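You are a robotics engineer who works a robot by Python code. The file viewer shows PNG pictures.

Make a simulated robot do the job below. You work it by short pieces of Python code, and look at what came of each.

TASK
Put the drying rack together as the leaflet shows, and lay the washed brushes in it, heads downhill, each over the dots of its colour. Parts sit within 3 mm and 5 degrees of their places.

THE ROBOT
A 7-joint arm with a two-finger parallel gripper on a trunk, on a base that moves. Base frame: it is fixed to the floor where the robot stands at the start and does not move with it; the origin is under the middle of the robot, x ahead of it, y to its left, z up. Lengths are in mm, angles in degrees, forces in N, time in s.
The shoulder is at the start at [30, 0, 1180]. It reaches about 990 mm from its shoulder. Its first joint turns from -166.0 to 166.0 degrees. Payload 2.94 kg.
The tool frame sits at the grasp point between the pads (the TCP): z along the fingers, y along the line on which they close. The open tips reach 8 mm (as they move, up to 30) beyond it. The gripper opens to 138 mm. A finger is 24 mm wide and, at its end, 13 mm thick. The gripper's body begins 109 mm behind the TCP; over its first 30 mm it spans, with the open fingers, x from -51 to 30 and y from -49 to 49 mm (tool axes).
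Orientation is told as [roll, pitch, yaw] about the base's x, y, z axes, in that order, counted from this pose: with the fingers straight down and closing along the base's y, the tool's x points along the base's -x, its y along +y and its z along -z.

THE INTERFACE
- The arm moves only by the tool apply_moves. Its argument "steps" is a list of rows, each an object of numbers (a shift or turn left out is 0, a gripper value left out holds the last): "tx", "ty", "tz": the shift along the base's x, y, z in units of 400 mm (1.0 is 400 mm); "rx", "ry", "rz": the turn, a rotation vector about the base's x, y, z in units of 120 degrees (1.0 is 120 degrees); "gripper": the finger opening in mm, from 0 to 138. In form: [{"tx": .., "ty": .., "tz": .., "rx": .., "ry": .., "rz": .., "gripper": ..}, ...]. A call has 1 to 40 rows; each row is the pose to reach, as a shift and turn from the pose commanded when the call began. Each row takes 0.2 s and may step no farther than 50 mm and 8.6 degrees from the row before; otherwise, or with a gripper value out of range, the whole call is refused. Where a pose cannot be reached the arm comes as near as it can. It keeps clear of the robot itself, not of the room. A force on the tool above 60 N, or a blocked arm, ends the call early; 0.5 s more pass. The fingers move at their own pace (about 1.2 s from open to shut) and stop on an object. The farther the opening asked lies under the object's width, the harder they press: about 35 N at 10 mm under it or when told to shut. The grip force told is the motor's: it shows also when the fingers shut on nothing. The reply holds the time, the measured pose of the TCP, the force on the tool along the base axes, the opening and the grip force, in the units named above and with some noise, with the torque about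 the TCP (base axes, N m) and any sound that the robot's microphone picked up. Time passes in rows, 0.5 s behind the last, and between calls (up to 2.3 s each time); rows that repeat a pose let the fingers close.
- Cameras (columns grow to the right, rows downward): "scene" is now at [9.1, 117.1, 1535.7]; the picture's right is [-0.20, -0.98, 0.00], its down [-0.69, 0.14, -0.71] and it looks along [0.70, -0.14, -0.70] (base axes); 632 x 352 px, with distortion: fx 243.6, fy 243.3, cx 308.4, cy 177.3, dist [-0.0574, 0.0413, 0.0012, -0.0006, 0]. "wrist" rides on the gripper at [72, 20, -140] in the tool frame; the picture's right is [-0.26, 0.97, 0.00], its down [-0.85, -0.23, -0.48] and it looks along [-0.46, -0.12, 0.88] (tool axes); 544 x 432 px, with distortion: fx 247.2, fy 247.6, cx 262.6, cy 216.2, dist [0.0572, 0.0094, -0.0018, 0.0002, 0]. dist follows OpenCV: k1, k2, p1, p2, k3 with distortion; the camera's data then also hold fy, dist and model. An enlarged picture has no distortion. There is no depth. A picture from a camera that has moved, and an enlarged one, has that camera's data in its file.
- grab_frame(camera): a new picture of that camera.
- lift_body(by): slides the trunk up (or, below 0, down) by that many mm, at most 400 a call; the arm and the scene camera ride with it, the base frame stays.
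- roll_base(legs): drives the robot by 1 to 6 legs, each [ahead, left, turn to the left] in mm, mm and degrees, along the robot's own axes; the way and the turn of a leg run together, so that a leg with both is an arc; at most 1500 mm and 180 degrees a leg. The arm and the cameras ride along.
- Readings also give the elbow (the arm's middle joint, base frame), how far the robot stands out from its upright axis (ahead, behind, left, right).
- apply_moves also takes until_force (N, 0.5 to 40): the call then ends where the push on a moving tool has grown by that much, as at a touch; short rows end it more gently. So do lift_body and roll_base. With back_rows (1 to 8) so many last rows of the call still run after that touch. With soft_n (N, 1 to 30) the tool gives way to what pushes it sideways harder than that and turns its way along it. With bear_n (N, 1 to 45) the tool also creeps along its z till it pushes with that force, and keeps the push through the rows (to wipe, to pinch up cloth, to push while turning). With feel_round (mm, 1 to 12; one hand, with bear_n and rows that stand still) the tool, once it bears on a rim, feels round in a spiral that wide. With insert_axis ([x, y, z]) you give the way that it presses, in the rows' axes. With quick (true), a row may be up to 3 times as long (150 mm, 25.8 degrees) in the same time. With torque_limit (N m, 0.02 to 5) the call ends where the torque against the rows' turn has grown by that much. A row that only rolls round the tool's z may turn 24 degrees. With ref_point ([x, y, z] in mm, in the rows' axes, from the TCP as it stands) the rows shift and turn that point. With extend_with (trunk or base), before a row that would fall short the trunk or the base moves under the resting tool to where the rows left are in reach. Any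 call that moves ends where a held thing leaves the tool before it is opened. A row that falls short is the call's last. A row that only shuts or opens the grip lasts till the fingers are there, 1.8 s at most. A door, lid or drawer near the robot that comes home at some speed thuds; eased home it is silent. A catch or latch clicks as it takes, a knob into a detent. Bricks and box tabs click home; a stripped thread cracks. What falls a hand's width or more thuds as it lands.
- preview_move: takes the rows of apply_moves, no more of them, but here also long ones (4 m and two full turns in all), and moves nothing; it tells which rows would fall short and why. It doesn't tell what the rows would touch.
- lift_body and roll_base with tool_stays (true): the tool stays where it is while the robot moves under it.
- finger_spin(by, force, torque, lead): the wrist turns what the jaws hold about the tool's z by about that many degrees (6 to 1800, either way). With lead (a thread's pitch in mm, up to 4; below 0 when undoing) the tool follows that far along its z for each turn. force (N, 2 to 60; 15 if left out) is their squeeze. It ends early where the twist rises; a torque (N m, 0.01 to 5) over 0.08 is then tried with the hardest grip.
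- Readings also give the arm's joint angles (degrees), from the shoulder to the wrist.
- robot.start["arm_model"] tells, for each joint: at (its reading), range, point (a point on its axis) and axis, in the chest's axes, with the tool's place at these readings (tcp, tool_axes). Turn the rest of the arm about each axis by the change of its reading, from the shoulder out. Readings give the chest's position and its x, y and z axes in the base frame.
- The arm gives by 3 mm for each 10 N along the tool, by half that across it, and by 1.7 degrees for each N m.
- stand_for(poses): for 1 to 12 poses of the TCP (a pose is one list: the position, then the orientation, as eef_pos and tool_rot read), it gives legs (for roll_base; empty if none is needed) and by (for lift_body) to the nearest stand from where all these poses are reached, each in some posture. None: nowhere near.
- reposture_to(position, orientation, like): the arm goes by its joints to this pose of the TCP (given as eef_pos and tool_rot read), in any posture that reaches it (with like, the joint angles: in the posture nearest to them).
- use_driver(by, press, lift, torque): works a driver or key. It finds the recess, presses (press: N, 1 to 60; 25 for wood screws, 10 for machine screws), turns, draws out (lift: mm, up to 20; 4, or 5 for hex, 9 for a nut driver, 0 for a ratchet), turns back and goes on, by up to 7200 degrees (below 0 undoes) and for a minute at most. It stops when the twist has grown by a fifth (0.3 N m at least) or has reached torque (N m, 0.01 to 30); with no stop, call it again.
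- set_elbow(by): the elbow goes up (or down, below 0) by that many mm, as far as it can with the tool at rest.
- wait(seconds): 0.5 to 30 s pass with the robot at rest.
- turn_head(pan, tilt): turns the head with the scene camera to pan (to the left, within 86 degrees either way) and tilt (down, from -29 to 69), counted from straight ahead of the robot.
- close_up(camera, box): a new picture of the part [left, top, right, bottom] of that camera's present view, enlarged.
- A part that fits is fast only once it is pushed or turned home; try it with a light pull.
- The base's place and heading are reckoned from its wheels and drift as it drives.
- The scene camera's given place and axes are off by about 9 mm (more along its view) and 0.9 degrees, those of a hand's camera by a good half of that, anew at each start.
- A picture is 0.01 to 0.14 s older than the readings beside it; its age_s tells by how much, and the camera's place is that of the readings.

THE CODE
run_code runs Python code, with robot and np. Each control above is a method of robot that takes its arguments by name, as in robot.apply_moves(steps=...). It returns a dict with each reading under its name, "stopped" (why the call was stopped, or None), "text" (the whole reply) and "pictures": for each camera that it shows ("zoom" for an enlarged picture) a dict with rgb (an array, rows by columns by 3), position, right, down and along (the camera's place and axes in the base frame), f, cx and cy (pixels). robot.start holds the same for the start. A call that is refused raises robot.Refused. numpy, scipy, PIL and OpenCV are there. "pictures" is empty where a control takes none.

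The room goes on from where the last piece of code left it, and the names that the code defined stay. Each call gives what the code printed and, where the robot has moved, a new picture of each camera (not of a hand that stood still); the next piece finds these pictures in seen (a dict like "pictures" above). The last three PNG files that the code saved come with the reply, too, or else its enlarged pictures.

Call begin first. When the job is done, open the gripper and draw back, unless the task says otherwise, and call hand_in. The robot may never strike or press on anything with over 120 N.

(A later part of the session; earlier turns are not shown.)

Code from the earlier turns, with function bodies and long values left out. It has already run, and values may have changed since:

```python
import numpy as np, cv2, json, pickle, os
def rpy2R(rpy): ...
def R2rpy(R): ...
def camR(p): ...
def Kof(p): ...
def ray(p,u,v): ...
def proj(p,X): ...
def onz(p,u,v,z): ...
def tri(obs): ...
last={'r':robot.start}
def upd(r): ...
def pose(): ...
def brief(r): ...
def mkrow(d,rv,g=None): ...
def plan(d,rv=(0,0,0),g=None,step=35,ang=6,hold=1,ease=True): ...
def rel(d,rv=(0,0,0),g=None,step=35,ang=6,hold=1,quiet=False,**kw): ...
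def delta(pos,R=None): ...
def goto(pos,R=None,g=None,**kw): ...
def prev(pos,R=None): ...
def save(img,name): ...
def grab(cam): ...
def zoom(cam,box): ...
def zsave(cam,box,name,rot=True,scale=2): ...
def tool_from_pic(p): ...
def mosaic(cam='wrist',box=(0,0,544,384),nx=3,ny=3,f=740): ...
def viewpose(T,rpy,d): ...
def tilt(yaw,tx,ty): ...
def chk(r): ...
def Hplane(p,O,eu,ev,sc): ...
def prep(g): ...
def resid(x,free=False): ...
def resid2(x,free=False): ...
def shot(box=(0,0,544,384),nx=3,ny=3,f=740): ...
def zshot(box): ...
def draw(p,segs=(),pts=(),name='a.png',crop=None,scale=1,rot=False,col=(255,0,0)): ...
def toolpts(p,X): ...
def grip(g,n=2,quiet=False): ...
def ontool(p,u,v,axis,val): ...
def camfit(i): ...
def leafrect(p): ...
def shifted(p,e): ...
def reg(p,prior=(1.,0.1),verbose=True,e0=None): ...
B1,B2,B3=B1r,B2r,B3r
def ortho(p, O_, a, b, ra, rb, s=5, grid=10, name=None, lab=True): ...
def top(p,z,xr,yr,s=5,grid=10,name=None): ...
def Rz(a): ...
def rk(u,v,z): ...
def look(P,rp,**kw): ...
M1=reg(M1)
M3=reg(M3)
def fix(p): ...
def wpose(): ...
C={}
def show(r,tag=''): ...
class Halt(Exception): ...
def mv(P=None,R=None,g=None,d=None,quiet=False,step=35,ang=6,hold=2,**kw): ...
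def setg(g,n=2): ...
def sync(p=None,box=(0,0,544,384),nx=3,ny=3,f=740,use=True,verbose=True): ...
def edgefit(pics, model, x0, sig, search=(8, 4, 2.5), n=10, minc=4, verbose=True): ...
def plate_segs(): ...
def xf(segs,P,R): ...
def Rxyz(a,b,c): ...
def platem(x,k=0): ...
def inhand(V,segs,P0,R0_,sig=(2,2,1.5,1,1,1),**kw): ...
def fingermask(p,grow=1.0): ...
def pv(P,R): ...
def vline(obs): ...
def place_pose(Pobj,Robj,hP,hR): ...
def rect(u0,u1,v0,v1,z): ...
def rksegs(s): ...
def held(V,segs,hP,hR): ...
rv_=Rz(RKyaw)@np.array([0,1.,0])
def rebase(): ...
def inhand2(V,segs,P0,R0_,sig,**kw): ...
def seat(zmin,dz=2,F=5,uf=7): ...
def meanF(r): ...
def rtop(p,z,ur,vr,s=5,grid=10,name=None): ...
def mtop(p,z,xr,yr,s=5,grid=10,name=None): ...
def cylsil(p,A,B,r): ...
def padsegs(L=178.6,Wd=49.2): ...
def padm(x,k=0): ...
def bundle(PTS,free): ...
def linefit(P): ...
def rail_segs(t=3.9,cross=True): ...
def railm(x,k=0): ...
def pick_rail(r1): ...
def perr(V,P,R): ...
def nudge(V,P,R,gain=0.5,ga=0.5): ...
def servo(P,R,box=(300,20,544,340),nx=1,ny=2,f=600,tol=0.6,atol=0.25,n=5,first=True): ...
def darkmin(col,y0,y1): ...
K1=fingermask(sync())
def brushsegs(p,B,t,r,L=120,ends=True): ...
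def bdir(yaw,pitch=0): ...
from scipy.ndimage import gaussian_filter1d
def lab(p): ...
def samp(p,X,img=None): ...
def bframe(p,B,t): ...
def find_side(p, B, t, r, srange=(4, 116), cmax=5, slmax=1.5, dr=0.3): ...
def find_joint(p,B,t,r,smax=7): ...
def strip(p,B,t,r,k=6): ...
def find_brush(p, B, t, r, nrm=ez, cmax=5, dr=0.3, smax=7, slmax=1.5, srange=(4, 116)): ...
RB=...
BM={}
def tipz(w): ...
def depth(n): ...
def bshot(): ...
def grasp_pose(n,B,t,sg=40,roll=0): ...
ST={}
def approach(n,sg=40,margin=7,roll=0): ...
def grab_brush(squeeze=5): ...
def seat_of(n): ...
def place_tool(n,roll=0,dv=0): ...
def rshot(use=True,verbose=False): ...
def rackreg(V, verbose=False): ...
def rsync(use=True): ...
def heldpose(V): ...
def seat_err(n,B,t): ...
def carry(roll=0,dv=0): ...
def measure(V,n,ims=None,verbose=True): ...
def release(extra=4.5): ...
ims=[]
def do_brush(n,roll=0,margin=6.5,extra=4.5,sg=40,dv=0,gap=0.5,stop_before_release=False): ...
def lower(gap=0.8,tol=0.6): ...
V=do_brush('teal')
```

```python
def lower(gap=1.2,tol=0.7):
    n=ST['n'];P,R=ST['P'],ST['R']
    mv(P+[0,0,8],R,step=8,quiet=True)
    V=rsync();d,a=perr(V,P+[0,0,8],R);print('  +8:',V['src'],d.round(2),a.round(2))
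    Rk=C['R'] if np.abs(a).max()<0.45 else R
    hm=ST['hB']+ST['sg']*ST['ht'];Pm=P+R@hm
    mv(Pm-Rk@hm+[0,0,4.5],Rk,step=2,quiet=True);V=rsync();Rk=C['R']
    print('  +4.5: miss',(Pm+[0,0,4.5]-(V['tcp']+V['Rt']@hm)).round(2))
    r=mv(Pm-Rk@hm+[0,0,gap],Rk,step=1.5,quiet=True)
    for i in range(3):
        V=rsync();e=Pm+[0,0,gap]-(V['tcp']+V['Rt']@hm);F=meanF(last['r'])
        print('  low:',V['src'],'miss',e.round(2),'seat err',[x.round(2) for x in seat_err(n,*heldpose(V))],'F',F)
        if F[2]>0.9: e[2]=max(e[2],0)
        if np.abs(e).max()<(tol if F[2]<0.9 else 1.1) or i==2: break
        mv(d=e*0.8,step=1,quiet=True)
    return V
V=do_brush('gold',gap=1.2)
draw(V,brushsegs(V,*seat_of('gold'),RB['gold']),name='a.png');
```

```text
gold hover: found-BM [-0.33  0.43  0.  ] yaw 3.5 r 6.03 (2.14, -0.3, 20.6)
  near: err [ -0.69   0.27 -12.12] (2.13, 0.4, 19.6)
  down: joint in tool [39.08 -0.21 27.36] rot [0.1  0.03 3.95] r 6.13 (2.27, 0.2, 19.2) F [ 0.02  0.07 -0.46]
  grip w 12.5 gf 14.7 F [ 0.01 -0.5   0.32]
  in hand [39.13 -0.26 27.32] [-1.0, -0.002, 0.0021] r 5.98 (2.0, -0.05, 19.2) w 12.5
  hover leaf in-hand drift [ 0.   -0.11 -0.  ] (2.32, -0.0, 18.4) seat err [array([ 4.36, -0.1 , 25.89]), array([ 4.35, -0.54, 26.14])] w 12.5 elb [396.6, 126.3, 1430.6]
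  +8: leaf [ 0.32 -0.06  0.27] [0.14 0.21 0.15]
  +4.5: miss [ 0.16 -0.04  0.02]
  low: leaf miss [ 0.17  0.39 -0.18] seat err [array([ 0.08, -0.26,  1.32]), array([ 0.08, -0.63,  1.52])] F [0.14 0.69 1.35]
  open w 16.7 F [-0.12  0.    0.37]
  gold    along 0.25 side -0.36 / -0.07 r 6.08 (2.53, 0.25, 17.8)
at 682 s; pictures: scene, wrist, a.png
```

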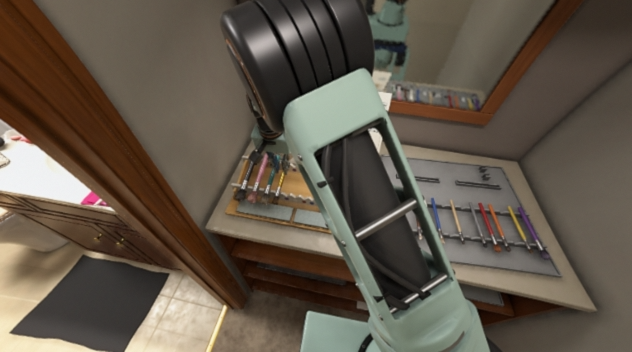

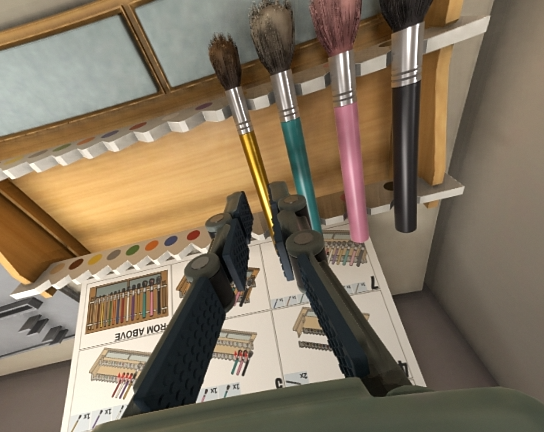

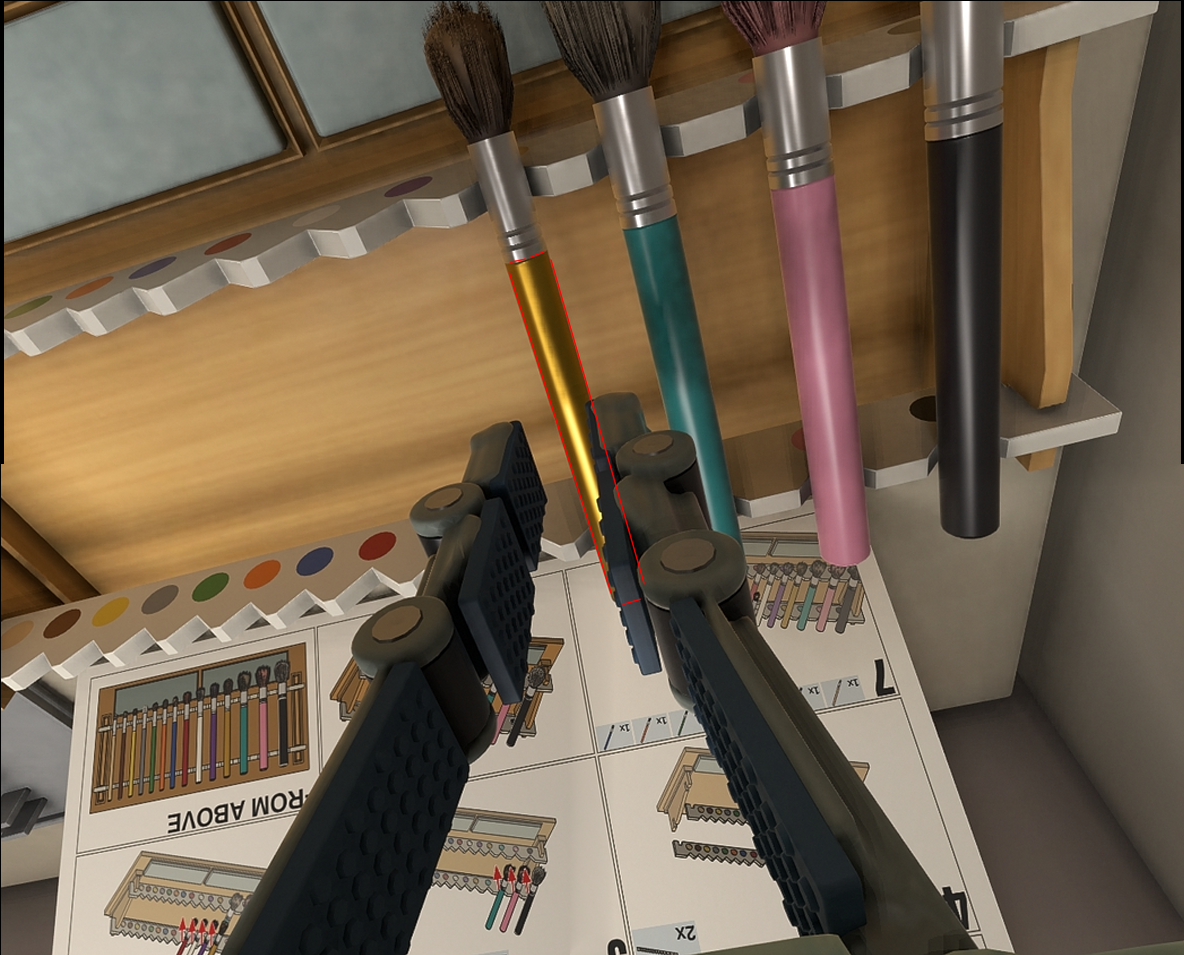

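```python
def restsegs(x,idx=range(-1,14)):
    ox,oy,yaw,zt,hf,sf,sr,th=x[:8];s=[]
    for i in idx:
        v=-(i+0.5)*32;v0,v1=v-hf,v+hf
        for s0 in (sf,sr):
            a,b=s0-th/2,s0+th/2
            s+=[[(a,v0,zt),(a,v1,zt)],[(b,v0,zt),(b,v1,zt)]]
            if i>-1: s.append([(a,v1,zt),(b,v1,zt)])
            if i<13: s.append([(a,v0,zt),(b,v0,zt)])
    return xf(np.array(s,float),[ox,oy,0],Rz(yaw))
pics=[K1,B2,M1,M3]
x0=[626.4,-137.8,3.5,848,7,-15,95,6]
xr=edgefit(pics,lambda x,k:restsegs(x,range(-1,9)),x0,[0.01,1,0.3,3,2,2,2,1],search=(8,4,2.5),n=2)
draw(K1,restsegs(xr),name='a.png',crop=(100,100,800,600),scale=2);draw(ST['V'],restsegs(xr),name='b.png');
```

```text
fit [626.4, -137.87, 3.45, 849.49, 6.03, -15.02, 94.52, 5.82] sd [0.01, 0.04, 0.01, 0.07, 0.03, 0.04, 0.04, 0.04] n 287 inl 284 med 0.24
at 682 s; pictures: a.png, b.png
```

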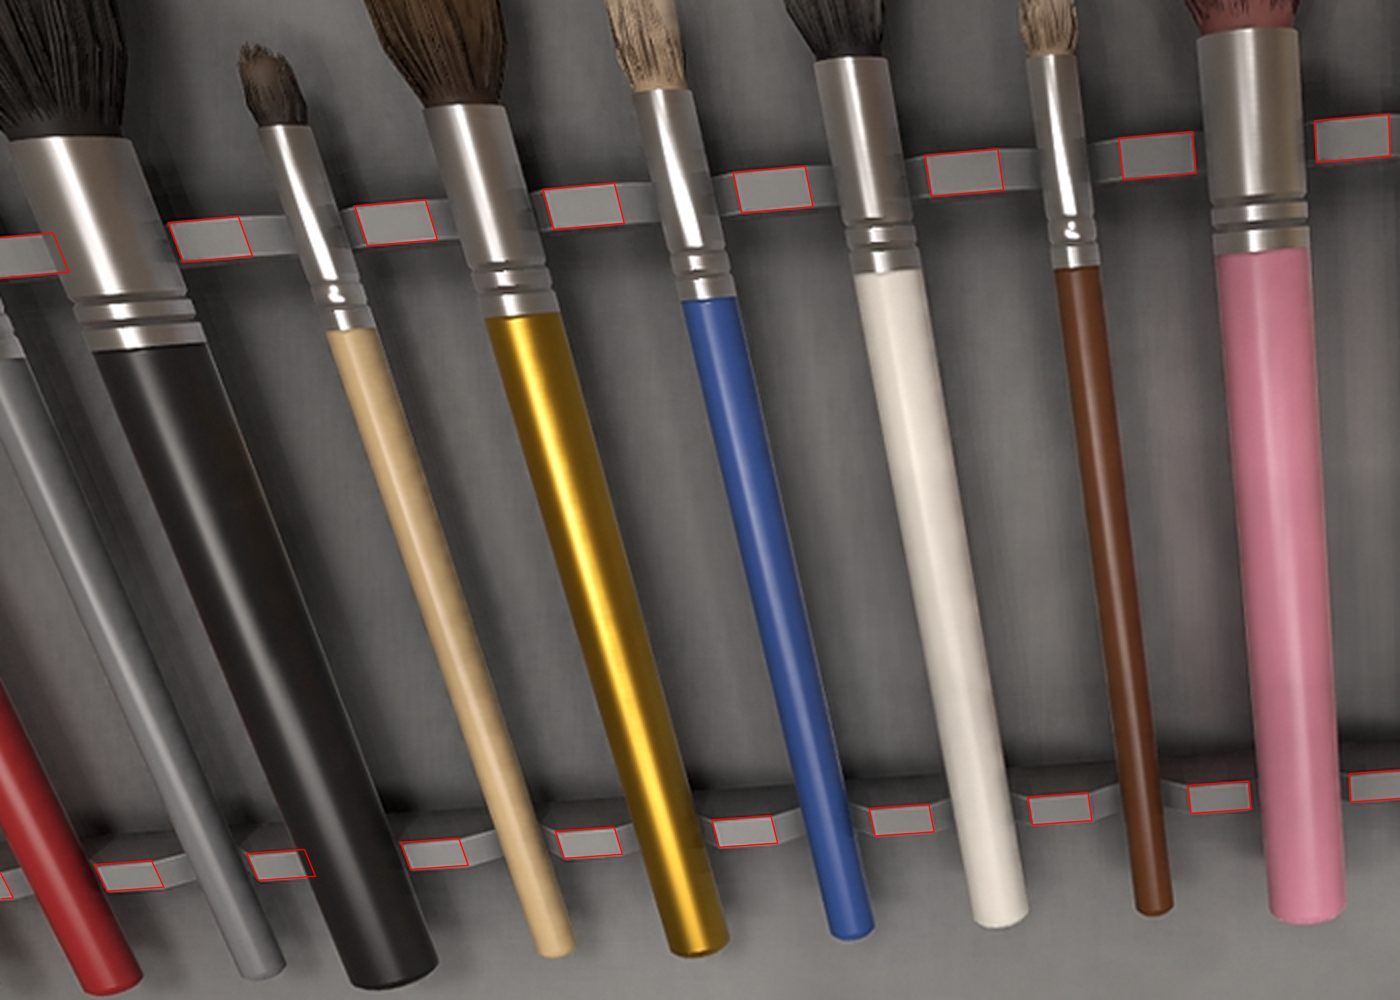

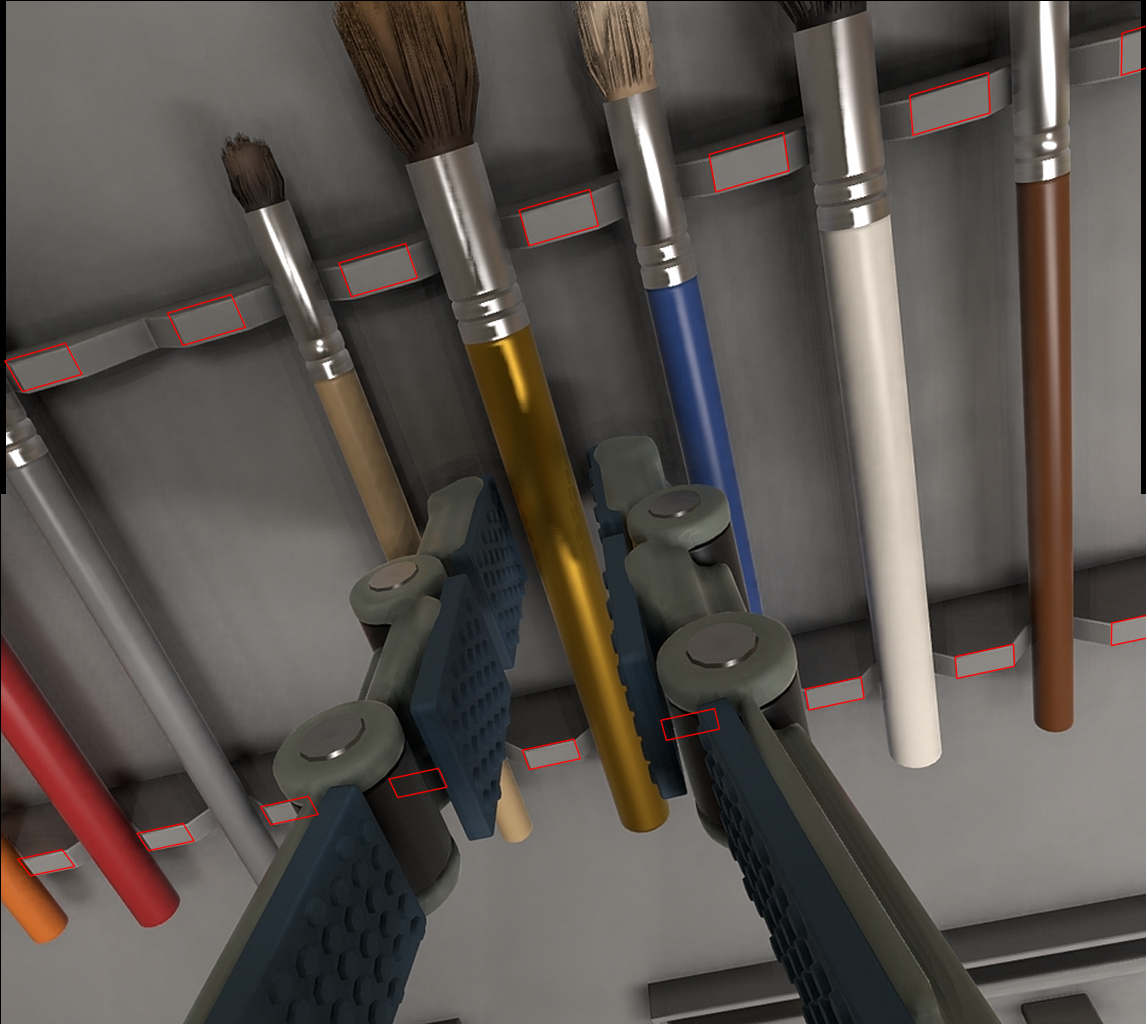

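```python
RESTS=restsegs(xr)
def restreg(V,verbose=False):
    RS=np.array(RESTS);mid=RS.mean(1);RS=RS[np.abs(mid[:,1]-V['tcp'][1])<110]
    def m(x,k):
        q=shifted(V,x);Rd=V['Rt']@q['Rt'].T
        return (RS-q['tcp'])@Rd.T+V['tcp']
    x=edgefit([V],m,np.zeros(6),[1.5,1.5,1.5,.1,.1,.1],search=(8,4,3),n=2,verbose=verbose)
    return dict(shifted(V,x),err=x)
def bshot(verbose=False):
    V=fingermask(sync(box=(110,50,420,350),nx=2,ny=2,f=900,verbose=False,use=False))
    if V['tcp'][2]<905 and V['tcp'][1]<-100:
        V=restreg(V,verbose)
    C['P'],C['R']=V['tcp'].copy(),V['Rt'].copy()
    return V
n='purple';r=RB[n];B=BM[n];t=bdir(3.5);P,R=grasp_pose(n,B,t,40,0);w=2*r+6.5
mv([C['P'][0],C['P'][1],985],quiet=True)
mv([P[0],P[1],985],R,g=w,quiet=True)
mv(P+[0,0,r+depth(n)+12],R,step=25)
V=bshot(True);print(V['tcp'],P)
B2,t2,rr,info=find_brush(V,B,t,r,dr=0.25,slmax=1);print(B2-B,t2,rr,info)
draw(V,list(RESTS)+list(brushsegs(V,B2,t2,rr)),name='a.png');
```

```text
cmd [ 691.7 -550.1  895.5] read [ 692.6 -549.   896.2] [-0.3 -0.2  3.8] F [-0.9, 1.2, -0.7] T [-0.03, 0.0, 0.05] w 17.7 gf 0.1 elb [492, -289, 1299] 
  >> mean force: [0.23, -0.34, -0.25]
fit [0.44, -0.18, 0.84, 0.02, 0.2, -0.03] sd [0.09, 0.08, 0.13, 0.08, 0.09, 0.03] n 48 inl 48 med 0.11
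[ 693.12 -549.25  896.93] [ 691.69 -550.13  874.17]
[-0.36  0.08  0.  ] [1.   0.06 0.  ] 5.699999999999999 (1.95, -0.35, 20.4)
at 690 s; pictures: scene, wrist, a.png
```

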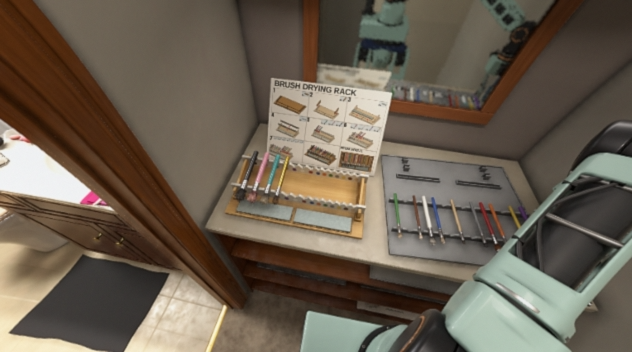

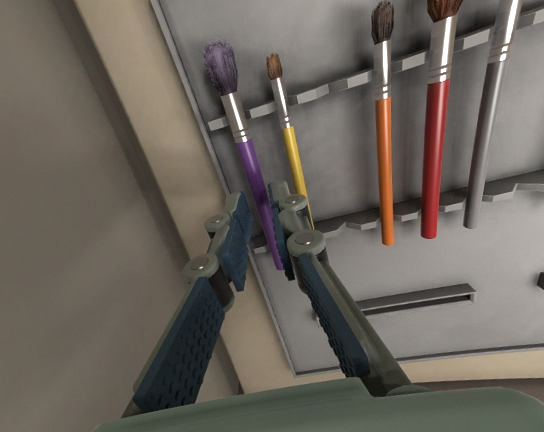

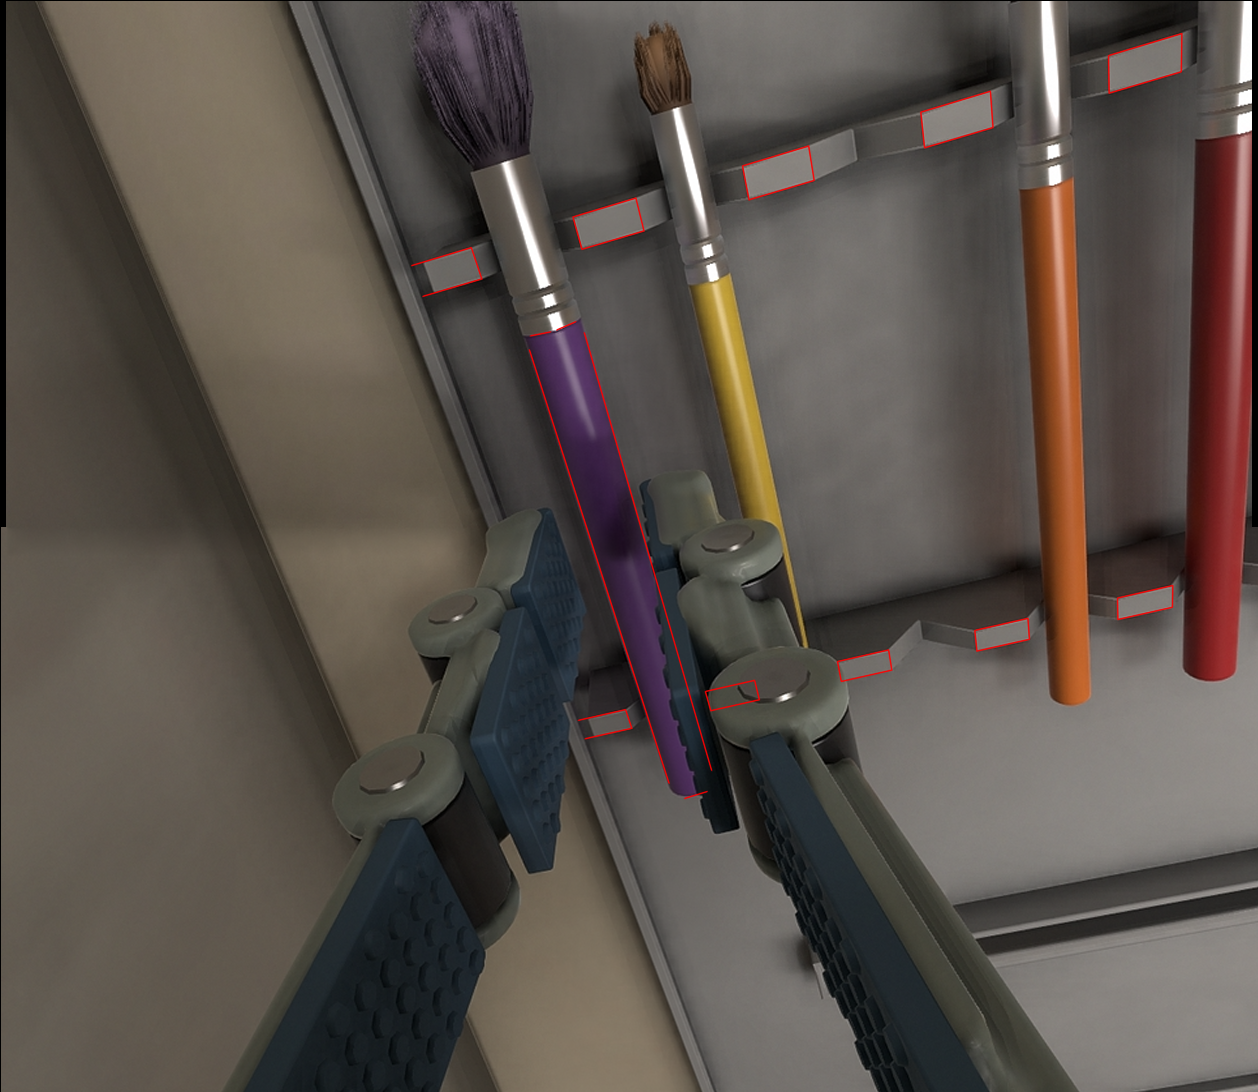

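```python
def approach(n,sg=40,margin=7,roll=0,skip=False):
    r=RB[n];B=BM[n];t=bdir(3.5);P,R=grasp_pose(n,B,t,sg,roll);w=2*r+margin
    if not skip:
        mv([P[0],P[1],max(C['P'][2],965)],R,g=w,quiet=True)
        mv(P+[0,0,r+depth(n)+12],R,step=25,quiet=True)
    V=bshot();B,t,rr,info=find_brush(V,B,t,r,dr=0.25,slmax=1)
    print(n,'hover: found-BM',(B-BM[n]).round(2),'yaw',round(np.degrees(np.arctan2(t[1],t[0])),2),'r',round(rr,2),info,'reg',V['err'].round(2))
    assert np.linalg.norm(B-BM[n])<4.5
    P,R=grasp_pose(n,B,bdir(3.5),sg,roll)
    mv(P+[0,0,r+depth(n)+3],R,step=5,quiet=True)
    V=bshot();B,t,rr,info=find_brush(V,B,bdir(3.5),r,dr=0.25,slmax=1,cmax=3,smax=4)
    P,R=grasp_pose(n,B,bdir(3.5),sg,roll);print('  near: err',(P-V['tcp']).round(2),info)
    assert np.linalg.norm((P-V['tcp'])[:2])<2.5
    rr_=mv(P,R,step=3,quiet=True)
    for it in range(3):
        V=bshot();B,t,rr,info=find_brush(V,B,bdir(3.5),r,dr=0.25,slmax=1,cmax=3,smax=4)
        h=V['Rt'].T@(B-V['tcp']);hm=V['Rt'].T@(B+sg*bdir(3.5)-V['tcp']);dz=hm[2]-(tipz(2*r)-depth(n));F=meanF(last['r'])
        print('  down: joint in tool',h.round(2),'dz',round(dz,2),'rot',R2rpy(V['Rt']).round(2),'r',round(rr,2),info,'F',F)
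        if abs(dz)<0.55 or it==2 or F[2]>1.5: break
        mv(d=[0,0,-np.clip(dz*0.9,-1.5,1.5)],step=1,quiet=True)
    ST.update(n=n,B=B,t=t,V=V,h=h,sg=sg)
    return V
V=approach('purple',margin=6.5,skip=True)
V,Bh,th=grab_brush()
carry(15,0)
V=lower(1.2)
draw(V,brushsegs(V,*seat_of('purple'),RB['purple']),name='a.png');
```

```text
purple hover: found-BM [-0.36  0.08  0.  ] yaw 3.5 r 5.7 (1.97, -0.35, 20.2) reg [-0.01 -0.5   0.42  0.03  0.21 -0.03]
  near: err [ -0.01  -0.8  -11.37] (1.92, -0.0, 19.9)
  down: joint in tool [39.25 -0.95 26.87] dz 0.67 rot [-0.09  0.4   3.26] r 6.0 (1.86, -0.05, 19.6) F [ 0.18 -0.37  0.01]
  down: joint in tool [39.26 -0.93 25.88] dz -0.31 rot [-0.09  0.39  3.27] r 6.0 (1.91, -0.0, 19.4) F [-0.02  0.19 -0.05]
  grip w 12.0 gf 16.3 F [-0.09 -0.19  0.19]
  in hand [39.21 -0.55 25.92] [-1.0, 0.0037, -0.007] r 5.85 (1.86, 0.05, 19.6) w 12.0
  hover leaf in-hand drift [0.05 0.05 0.  ] (2.62, -0.05, 21.1) seat err [array([ 4.13, -2.21, 23.93]), array([ 4.13, -2.7 , 24.11])] w 12.0 elb [428.5, 47.0, 1453.0]
  +8: leaf [ 0.12 -0.43 -1.03] [ 0.2   0.14 -0.2 ]
  +4.5: miss [-0.15 -0.11  0.62]
  low: leaf miss [ 0.24  0.13 -0.1 ] seat err [array([-0.  , -0.29,  1.23]), array([-0.  ,  0.14,  1.48])] F [ 0.1  -0.12 -0.48]
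at 715 s; pictures: scene, wrist, a.png
```

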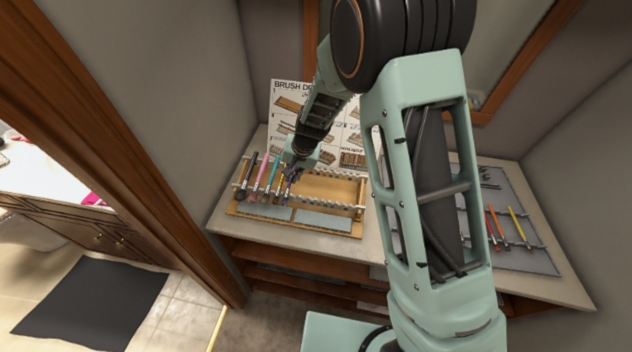

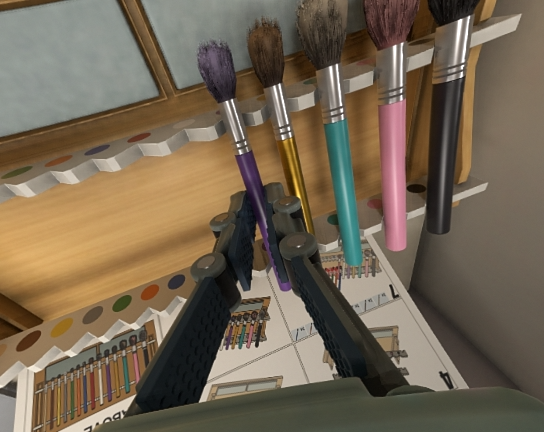

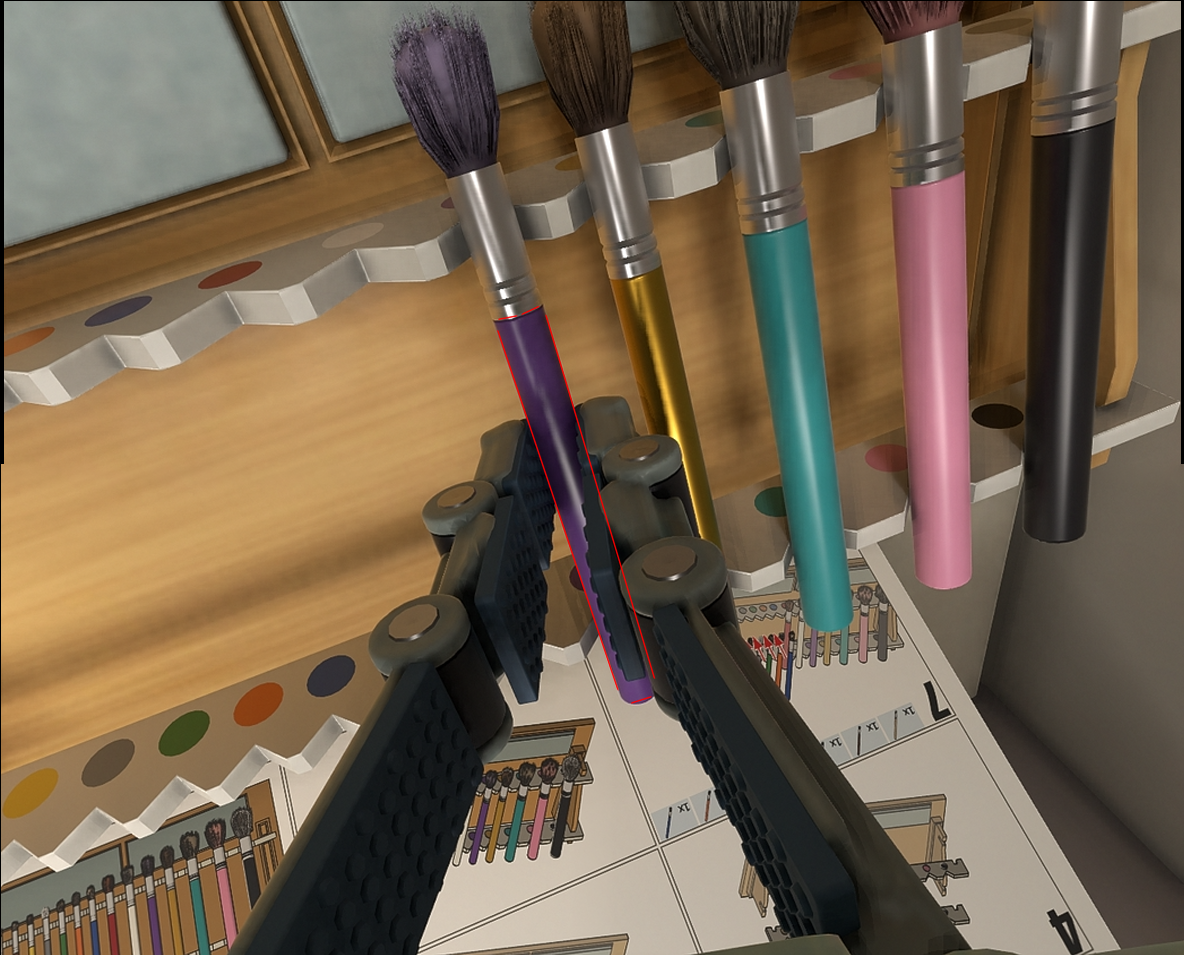

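```python
V=release(4.5)
for k in ['gold','teal']: measure(V,k)
draw(V,list(brushsegs(V,*seat_of('purple'),RB['purple']))+list(brushsegs(V,*seat_of('gold'),RB['gold'])),name='a.png');
```

```text
open w 17.0 F [0.08 0.08 0.04]
  purple  along -0.15 side -0.10 / -0.10 r 5.85 (3.3, -0.15, 24.1)
  gold    along 0.20 side 0.05 / 0.05 r 6.08 (2.66, 0.2, 19.9)
  teal    along -0.30 side 0.06 / -0.15 r 7.35 (2.75, -0.3, 16.6)
at 720 s; pictures: scene, wrist, a.png
```

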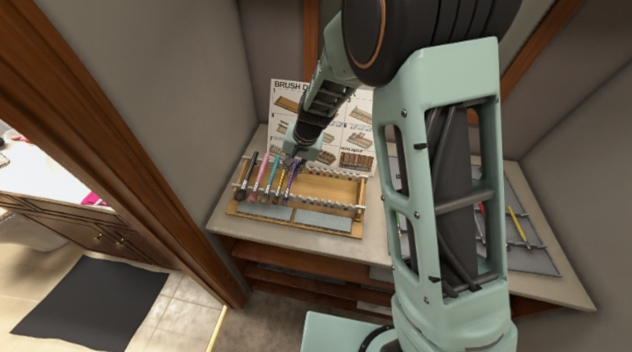

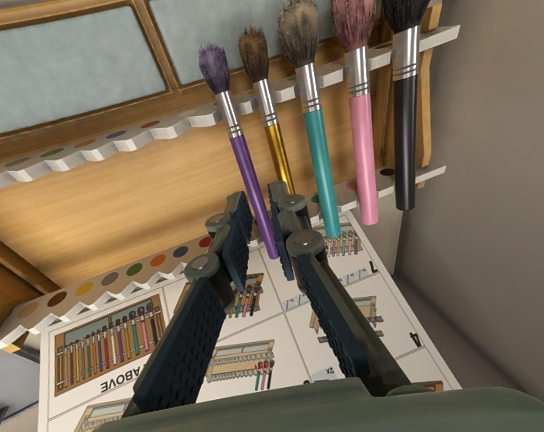

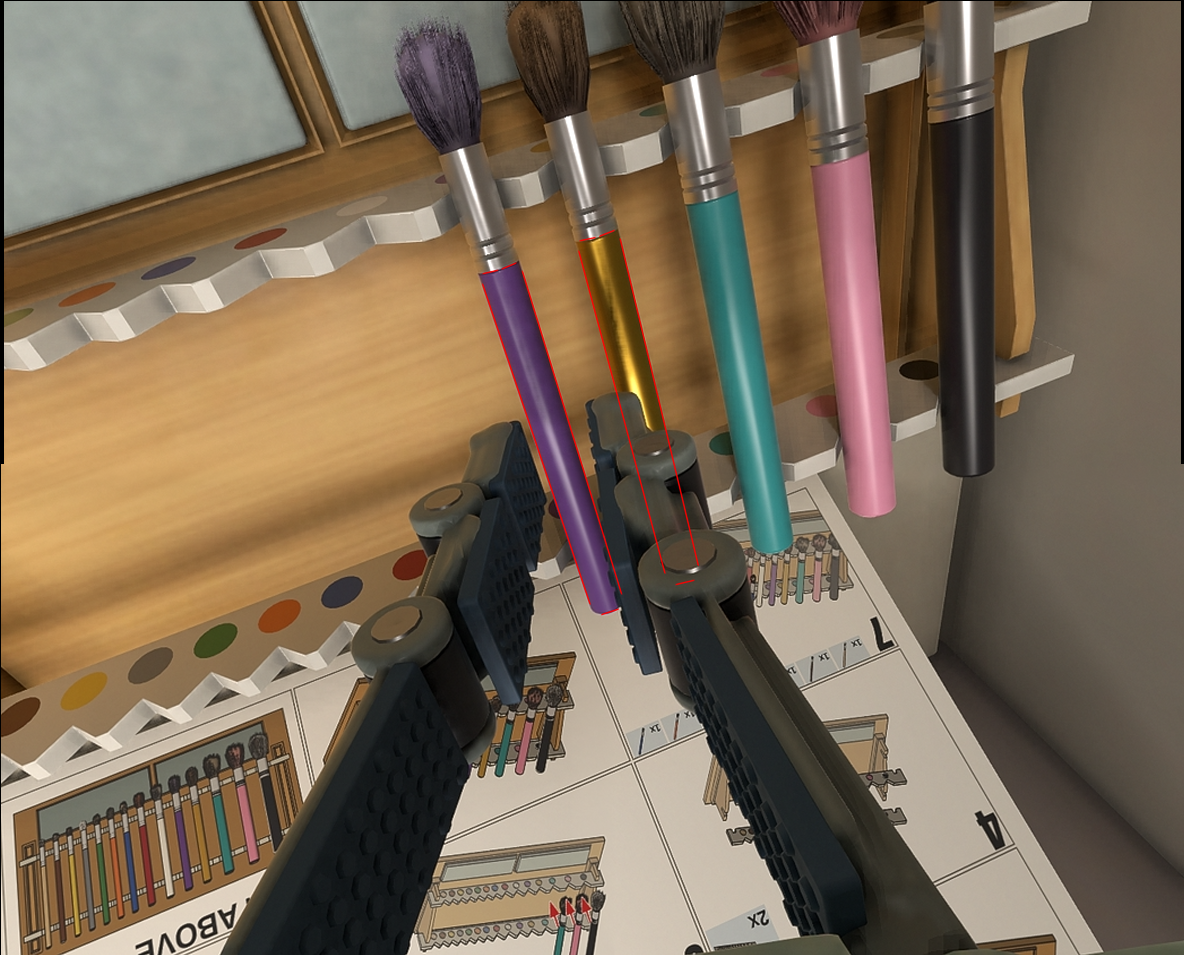

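```python
V=do_brush('white',roll=15,gap=1.0)
for k in ['purple','gold']: measure(V,k)
draw(V,list(brushsegs(V,*seat_of('white'),RB['white'])),name='a.png');
```

```text
white hover: found-BM [7.54 0.47 0.  ] yaw 3.55 r 5.8 (2.26, 7.55, 0.9) reg [ 0.77  0.18  0.68  0.01  0.23 -0.08]
Traceback (most recent call last):
  File "code101", line 1, in <module>
    V=do_brush('white',roll=15,gap=1.0)
  File "code91", line 4, in do_brush
    approach(n,sg=sg,margin=margin)
    ~~~~~~~~^^^^^^^^^^^^^^^^^^^^^^^
  File "code99", line 8, in approach
    assert np.linalg.norm(B-BM[n])<4.5
           ^^^^^^^^^^^^^^^^^^^^^^^^^^^
AssertionError
at 726 s; pictures: scene, wrist, 1539_zoom.png, 1540_zoom.png, 1541_zoom.png
```

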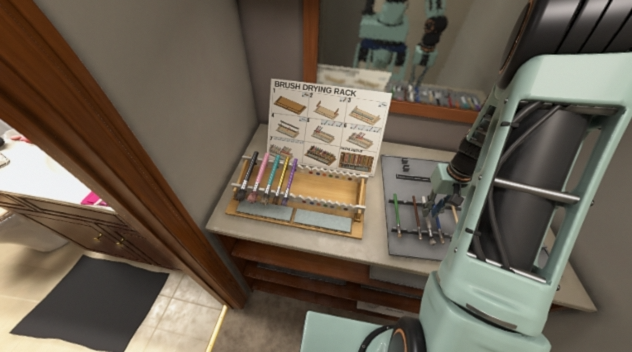

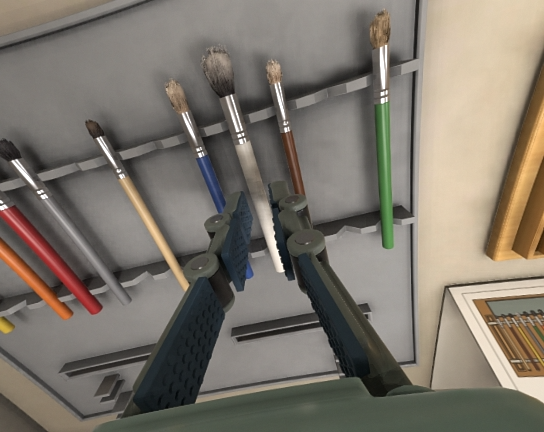

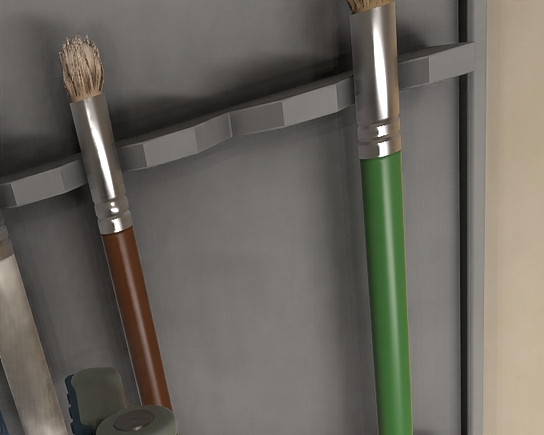

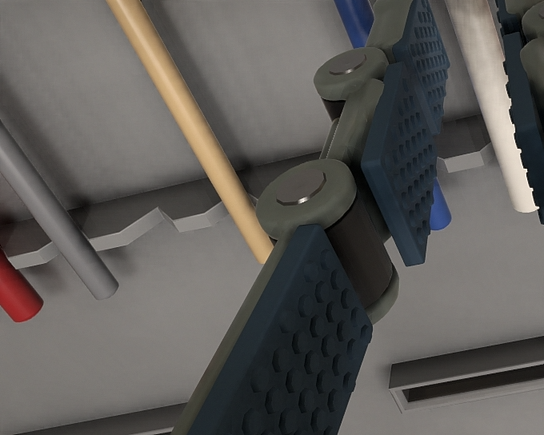

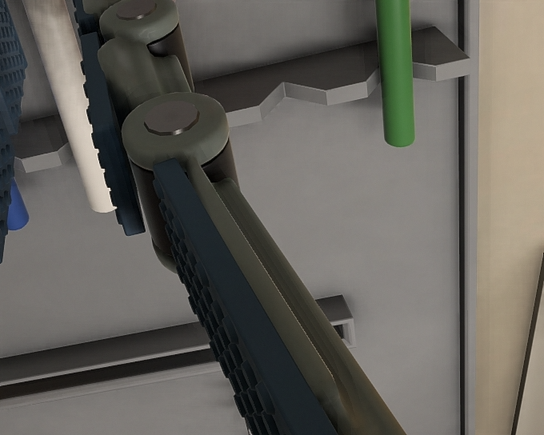

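```python
V=bshot()
ims=[strip(V,BM[k],bdir(3.5),RB[k],6) for k in ['white','brown','green','grey']]
save(np.vstack(ims),'a.png')
draw(V,brushsegs(V,BM['white'],bdir(3.5),RB['white']),name='b.png');
```

```text
at 727 s; pictures: scene, wrist, a.png, b.png
```

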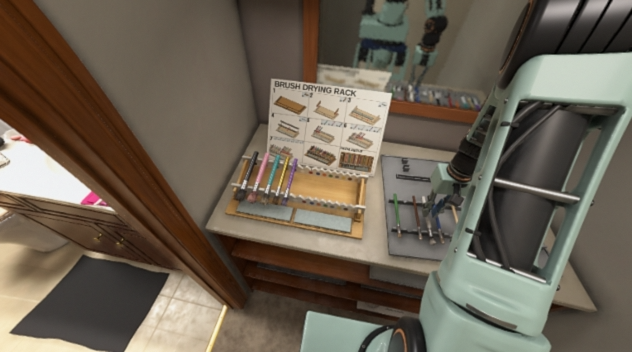

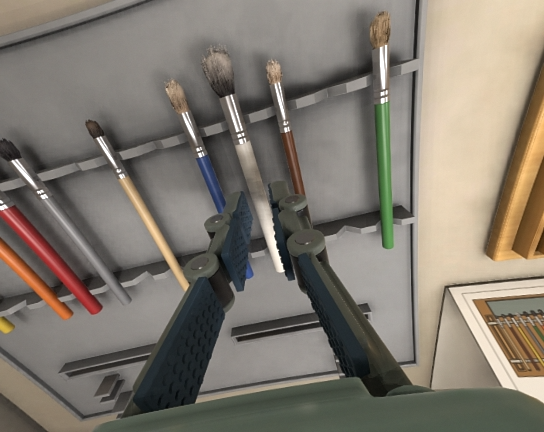

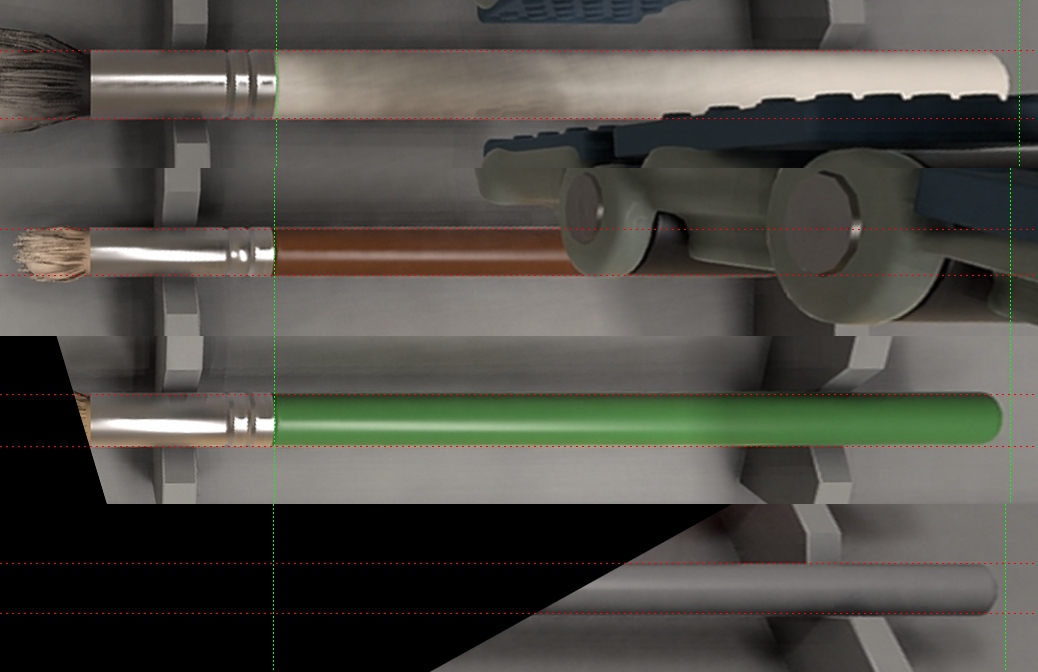

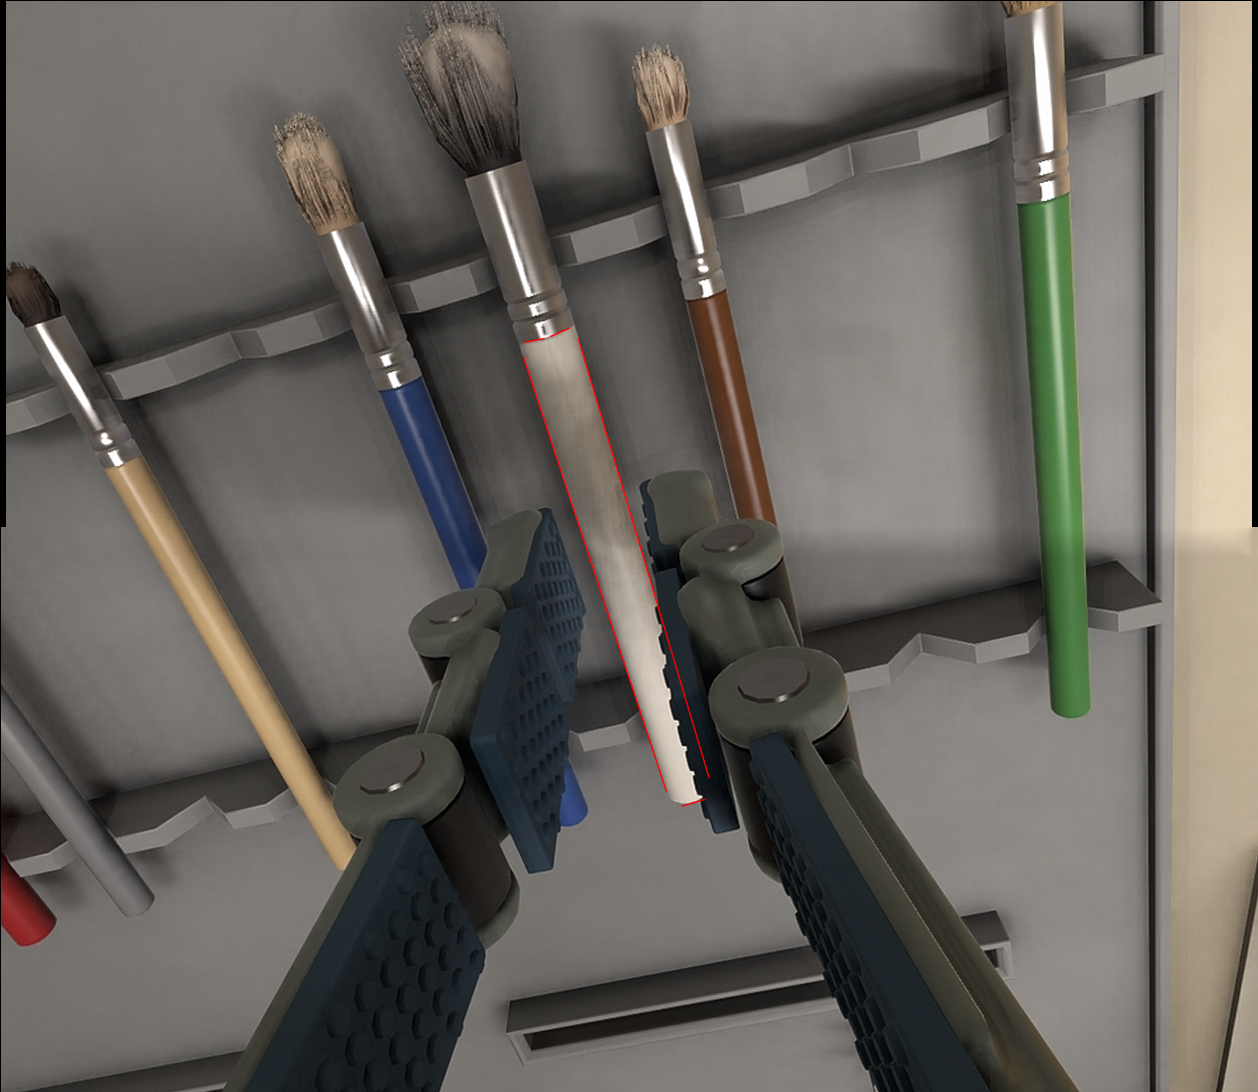

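```python
find_joint_col=find_joint
def find_front(p,B,t,r,smax=7):
    w,q,D=bframe(p,B,t)
    s=np.arange(-30-smax,-30+smax,0.05);a=np.linspace(-0.8,0.8,31)
    I,ok=samp(p,B+s[:,None,None]*t+(r+0.1)*(np.cos(a)[None,:,None]*w+np.sin(a)[None,:,None]*q))
    if not ok.all(): return None,0
    px=D/p['f']/0.05
    L=np.log(I+15).mean(2)
    gr=np.abs(gaussian_filter1d(L,0.8*px,axis=0,order=1).mean(1))*px*100
    j=np.argmax(gr);return s[j]+30,gr[j]
for k in ['blue','brown','white','tan']:
    print(k,find_joint_col(V,BM[k],bdir(3.5),RB[k],4),find_front(V,BM[k],bdir(3.5),RB[k],4))
def find_edge0(p,B,t,r,smax=2):
    w,q,D=bframe(p,B,t)
    s=np.arange(-smax,smax,0.05);a=np.linspace(-0.9,0.9,31)
    I,ok=samp(p,B+s[:,None,None]*t+r*(np.cos(a)[None,:,None]*w+np.sin(a)[None,:,None]*q))
    px=D/p['f']/0.05
    gr=np.linalg.norm(gaussian_filter1d(I,0.8*px,axis=0,order=1),axis=2).mean(1)*px
    j=np.argmax(gr);return s[j],gr[j]
print(find_edge0(V,BM['white'],bdir(3.5),RB['white']))
```

```text
blue (np.float64(-0.10000000000002451), np.float64(19.871259080568127)) (np.float64(-0.10000000000022169), np.float64(8.435219489221163))
brown (np.float64(-0.05000000000002469), np.float64(19.800316880420567)) (np.float64(-0.05000000000022453), np.float64(9.462781335338082))
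white (np.float64(4.099999999999961), np.float64(0.49817411299070036)) (np.float64(-0.05000000000022453), np.float64(16.24415079814179))
tan (np.float64(-0.20000000000002416), np.float64(13.888283543960544)) (np.float64(-0.25000000000021316), np.float64(12.682011182761926))
(np.float64(-0.04999999999999827), np.float64(10.19672576934213))
at 727 s; pictures: none, as the robot has not moved
```

```python
def find_joint(p,B,t,r,smax=7):
    s,g=find_joint_col(p,B,t,r,smax)
    f,gf=find_front(p,B,t,r,smax)
    if f is not None and gf>5:
        if s is not None and abs(s-f)<0.8 and g>4: return s,g
        s2,g2=find_edge0(p,B+f*t,t,r,0.8)
        return (f+s2/2,g2) if g2>3 else (f,-gf)
    if s is None or g<4: return find_edge0(p,B,t,r,1.5)[0],-1
    return s,g
V=approach('white',margin=6.5,skip=True)
V,Bh,th=grab_brush()
carry(15,0)
V=lower(1.0)
draw(V,brushsegs(V,*seat_of('white'),RB['white']),name='a.png');
```

```text
white hover: found-BM [-0.07 -0.01  0.  ] yaw 3.55 r 5.8 (2.25, -0.08, 10.0) reg [ 0.34 -0.55  0.64  0.01  0.23 -0.08]
  near: err [  1.18   0.03 -12.37] (2.36, 0.02, 9.9)
  down: joint in tool [40.21  0.72 25.1 ] dz -0.74 rot [ 0.31 -0.11  3.52] r 5.8 (2.22, -0.05, 9.0) F [ 0.14 -0.22 -0.14]
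  down: joint in tool [40.7   0.58 25.61] dz -0.23 rot [ 0.32 -0.1   3.52] r 5.8 (2.21, -0.0, 9.1) F [ 0.2  -0.45  0.09]
  grip w 11.7 gf 17.4 F [ 0.03 -0.7   0.26]
  in hand [40.35 -0.4  25.6 ] [-1.0, -0.0002, 0.002] r 5.8 (1.36, 0.35, 9.7) w 11.7
  hover leaf in-hand drift [-0.05 -0.1  -0.  ] (2.08, 0.05, 8.2) seat err [array([ 3.84, -2.03, 23.4 ]), array([ 3.84, -2.67, 22.9 ])] w 10.9 elb [432.4, 28.8, 1462.0]
  +8: leaf [ 0.63 -1.16 -0.74] [ 0.05  0.17 -0.16]
  +4.5: miss [-0.49  0.29 -0.02]
  low: leaf miss [-0.57  0.99 -0.42] seat err [array([ 0.83, -1.05,  1.2 ]), array([ 0.83, -0.87,  1.46])] F [-0.37  0.62  0.31]
  low: leaf miss [0.59 0.28 0.43] seat err [array([-0.48, -0.36,  0.56]), array([-0.48, -0.15,  0.84])] F [0.3  0.21 0.19]
at 752 s; pictures: scene, wrist, a.png
```

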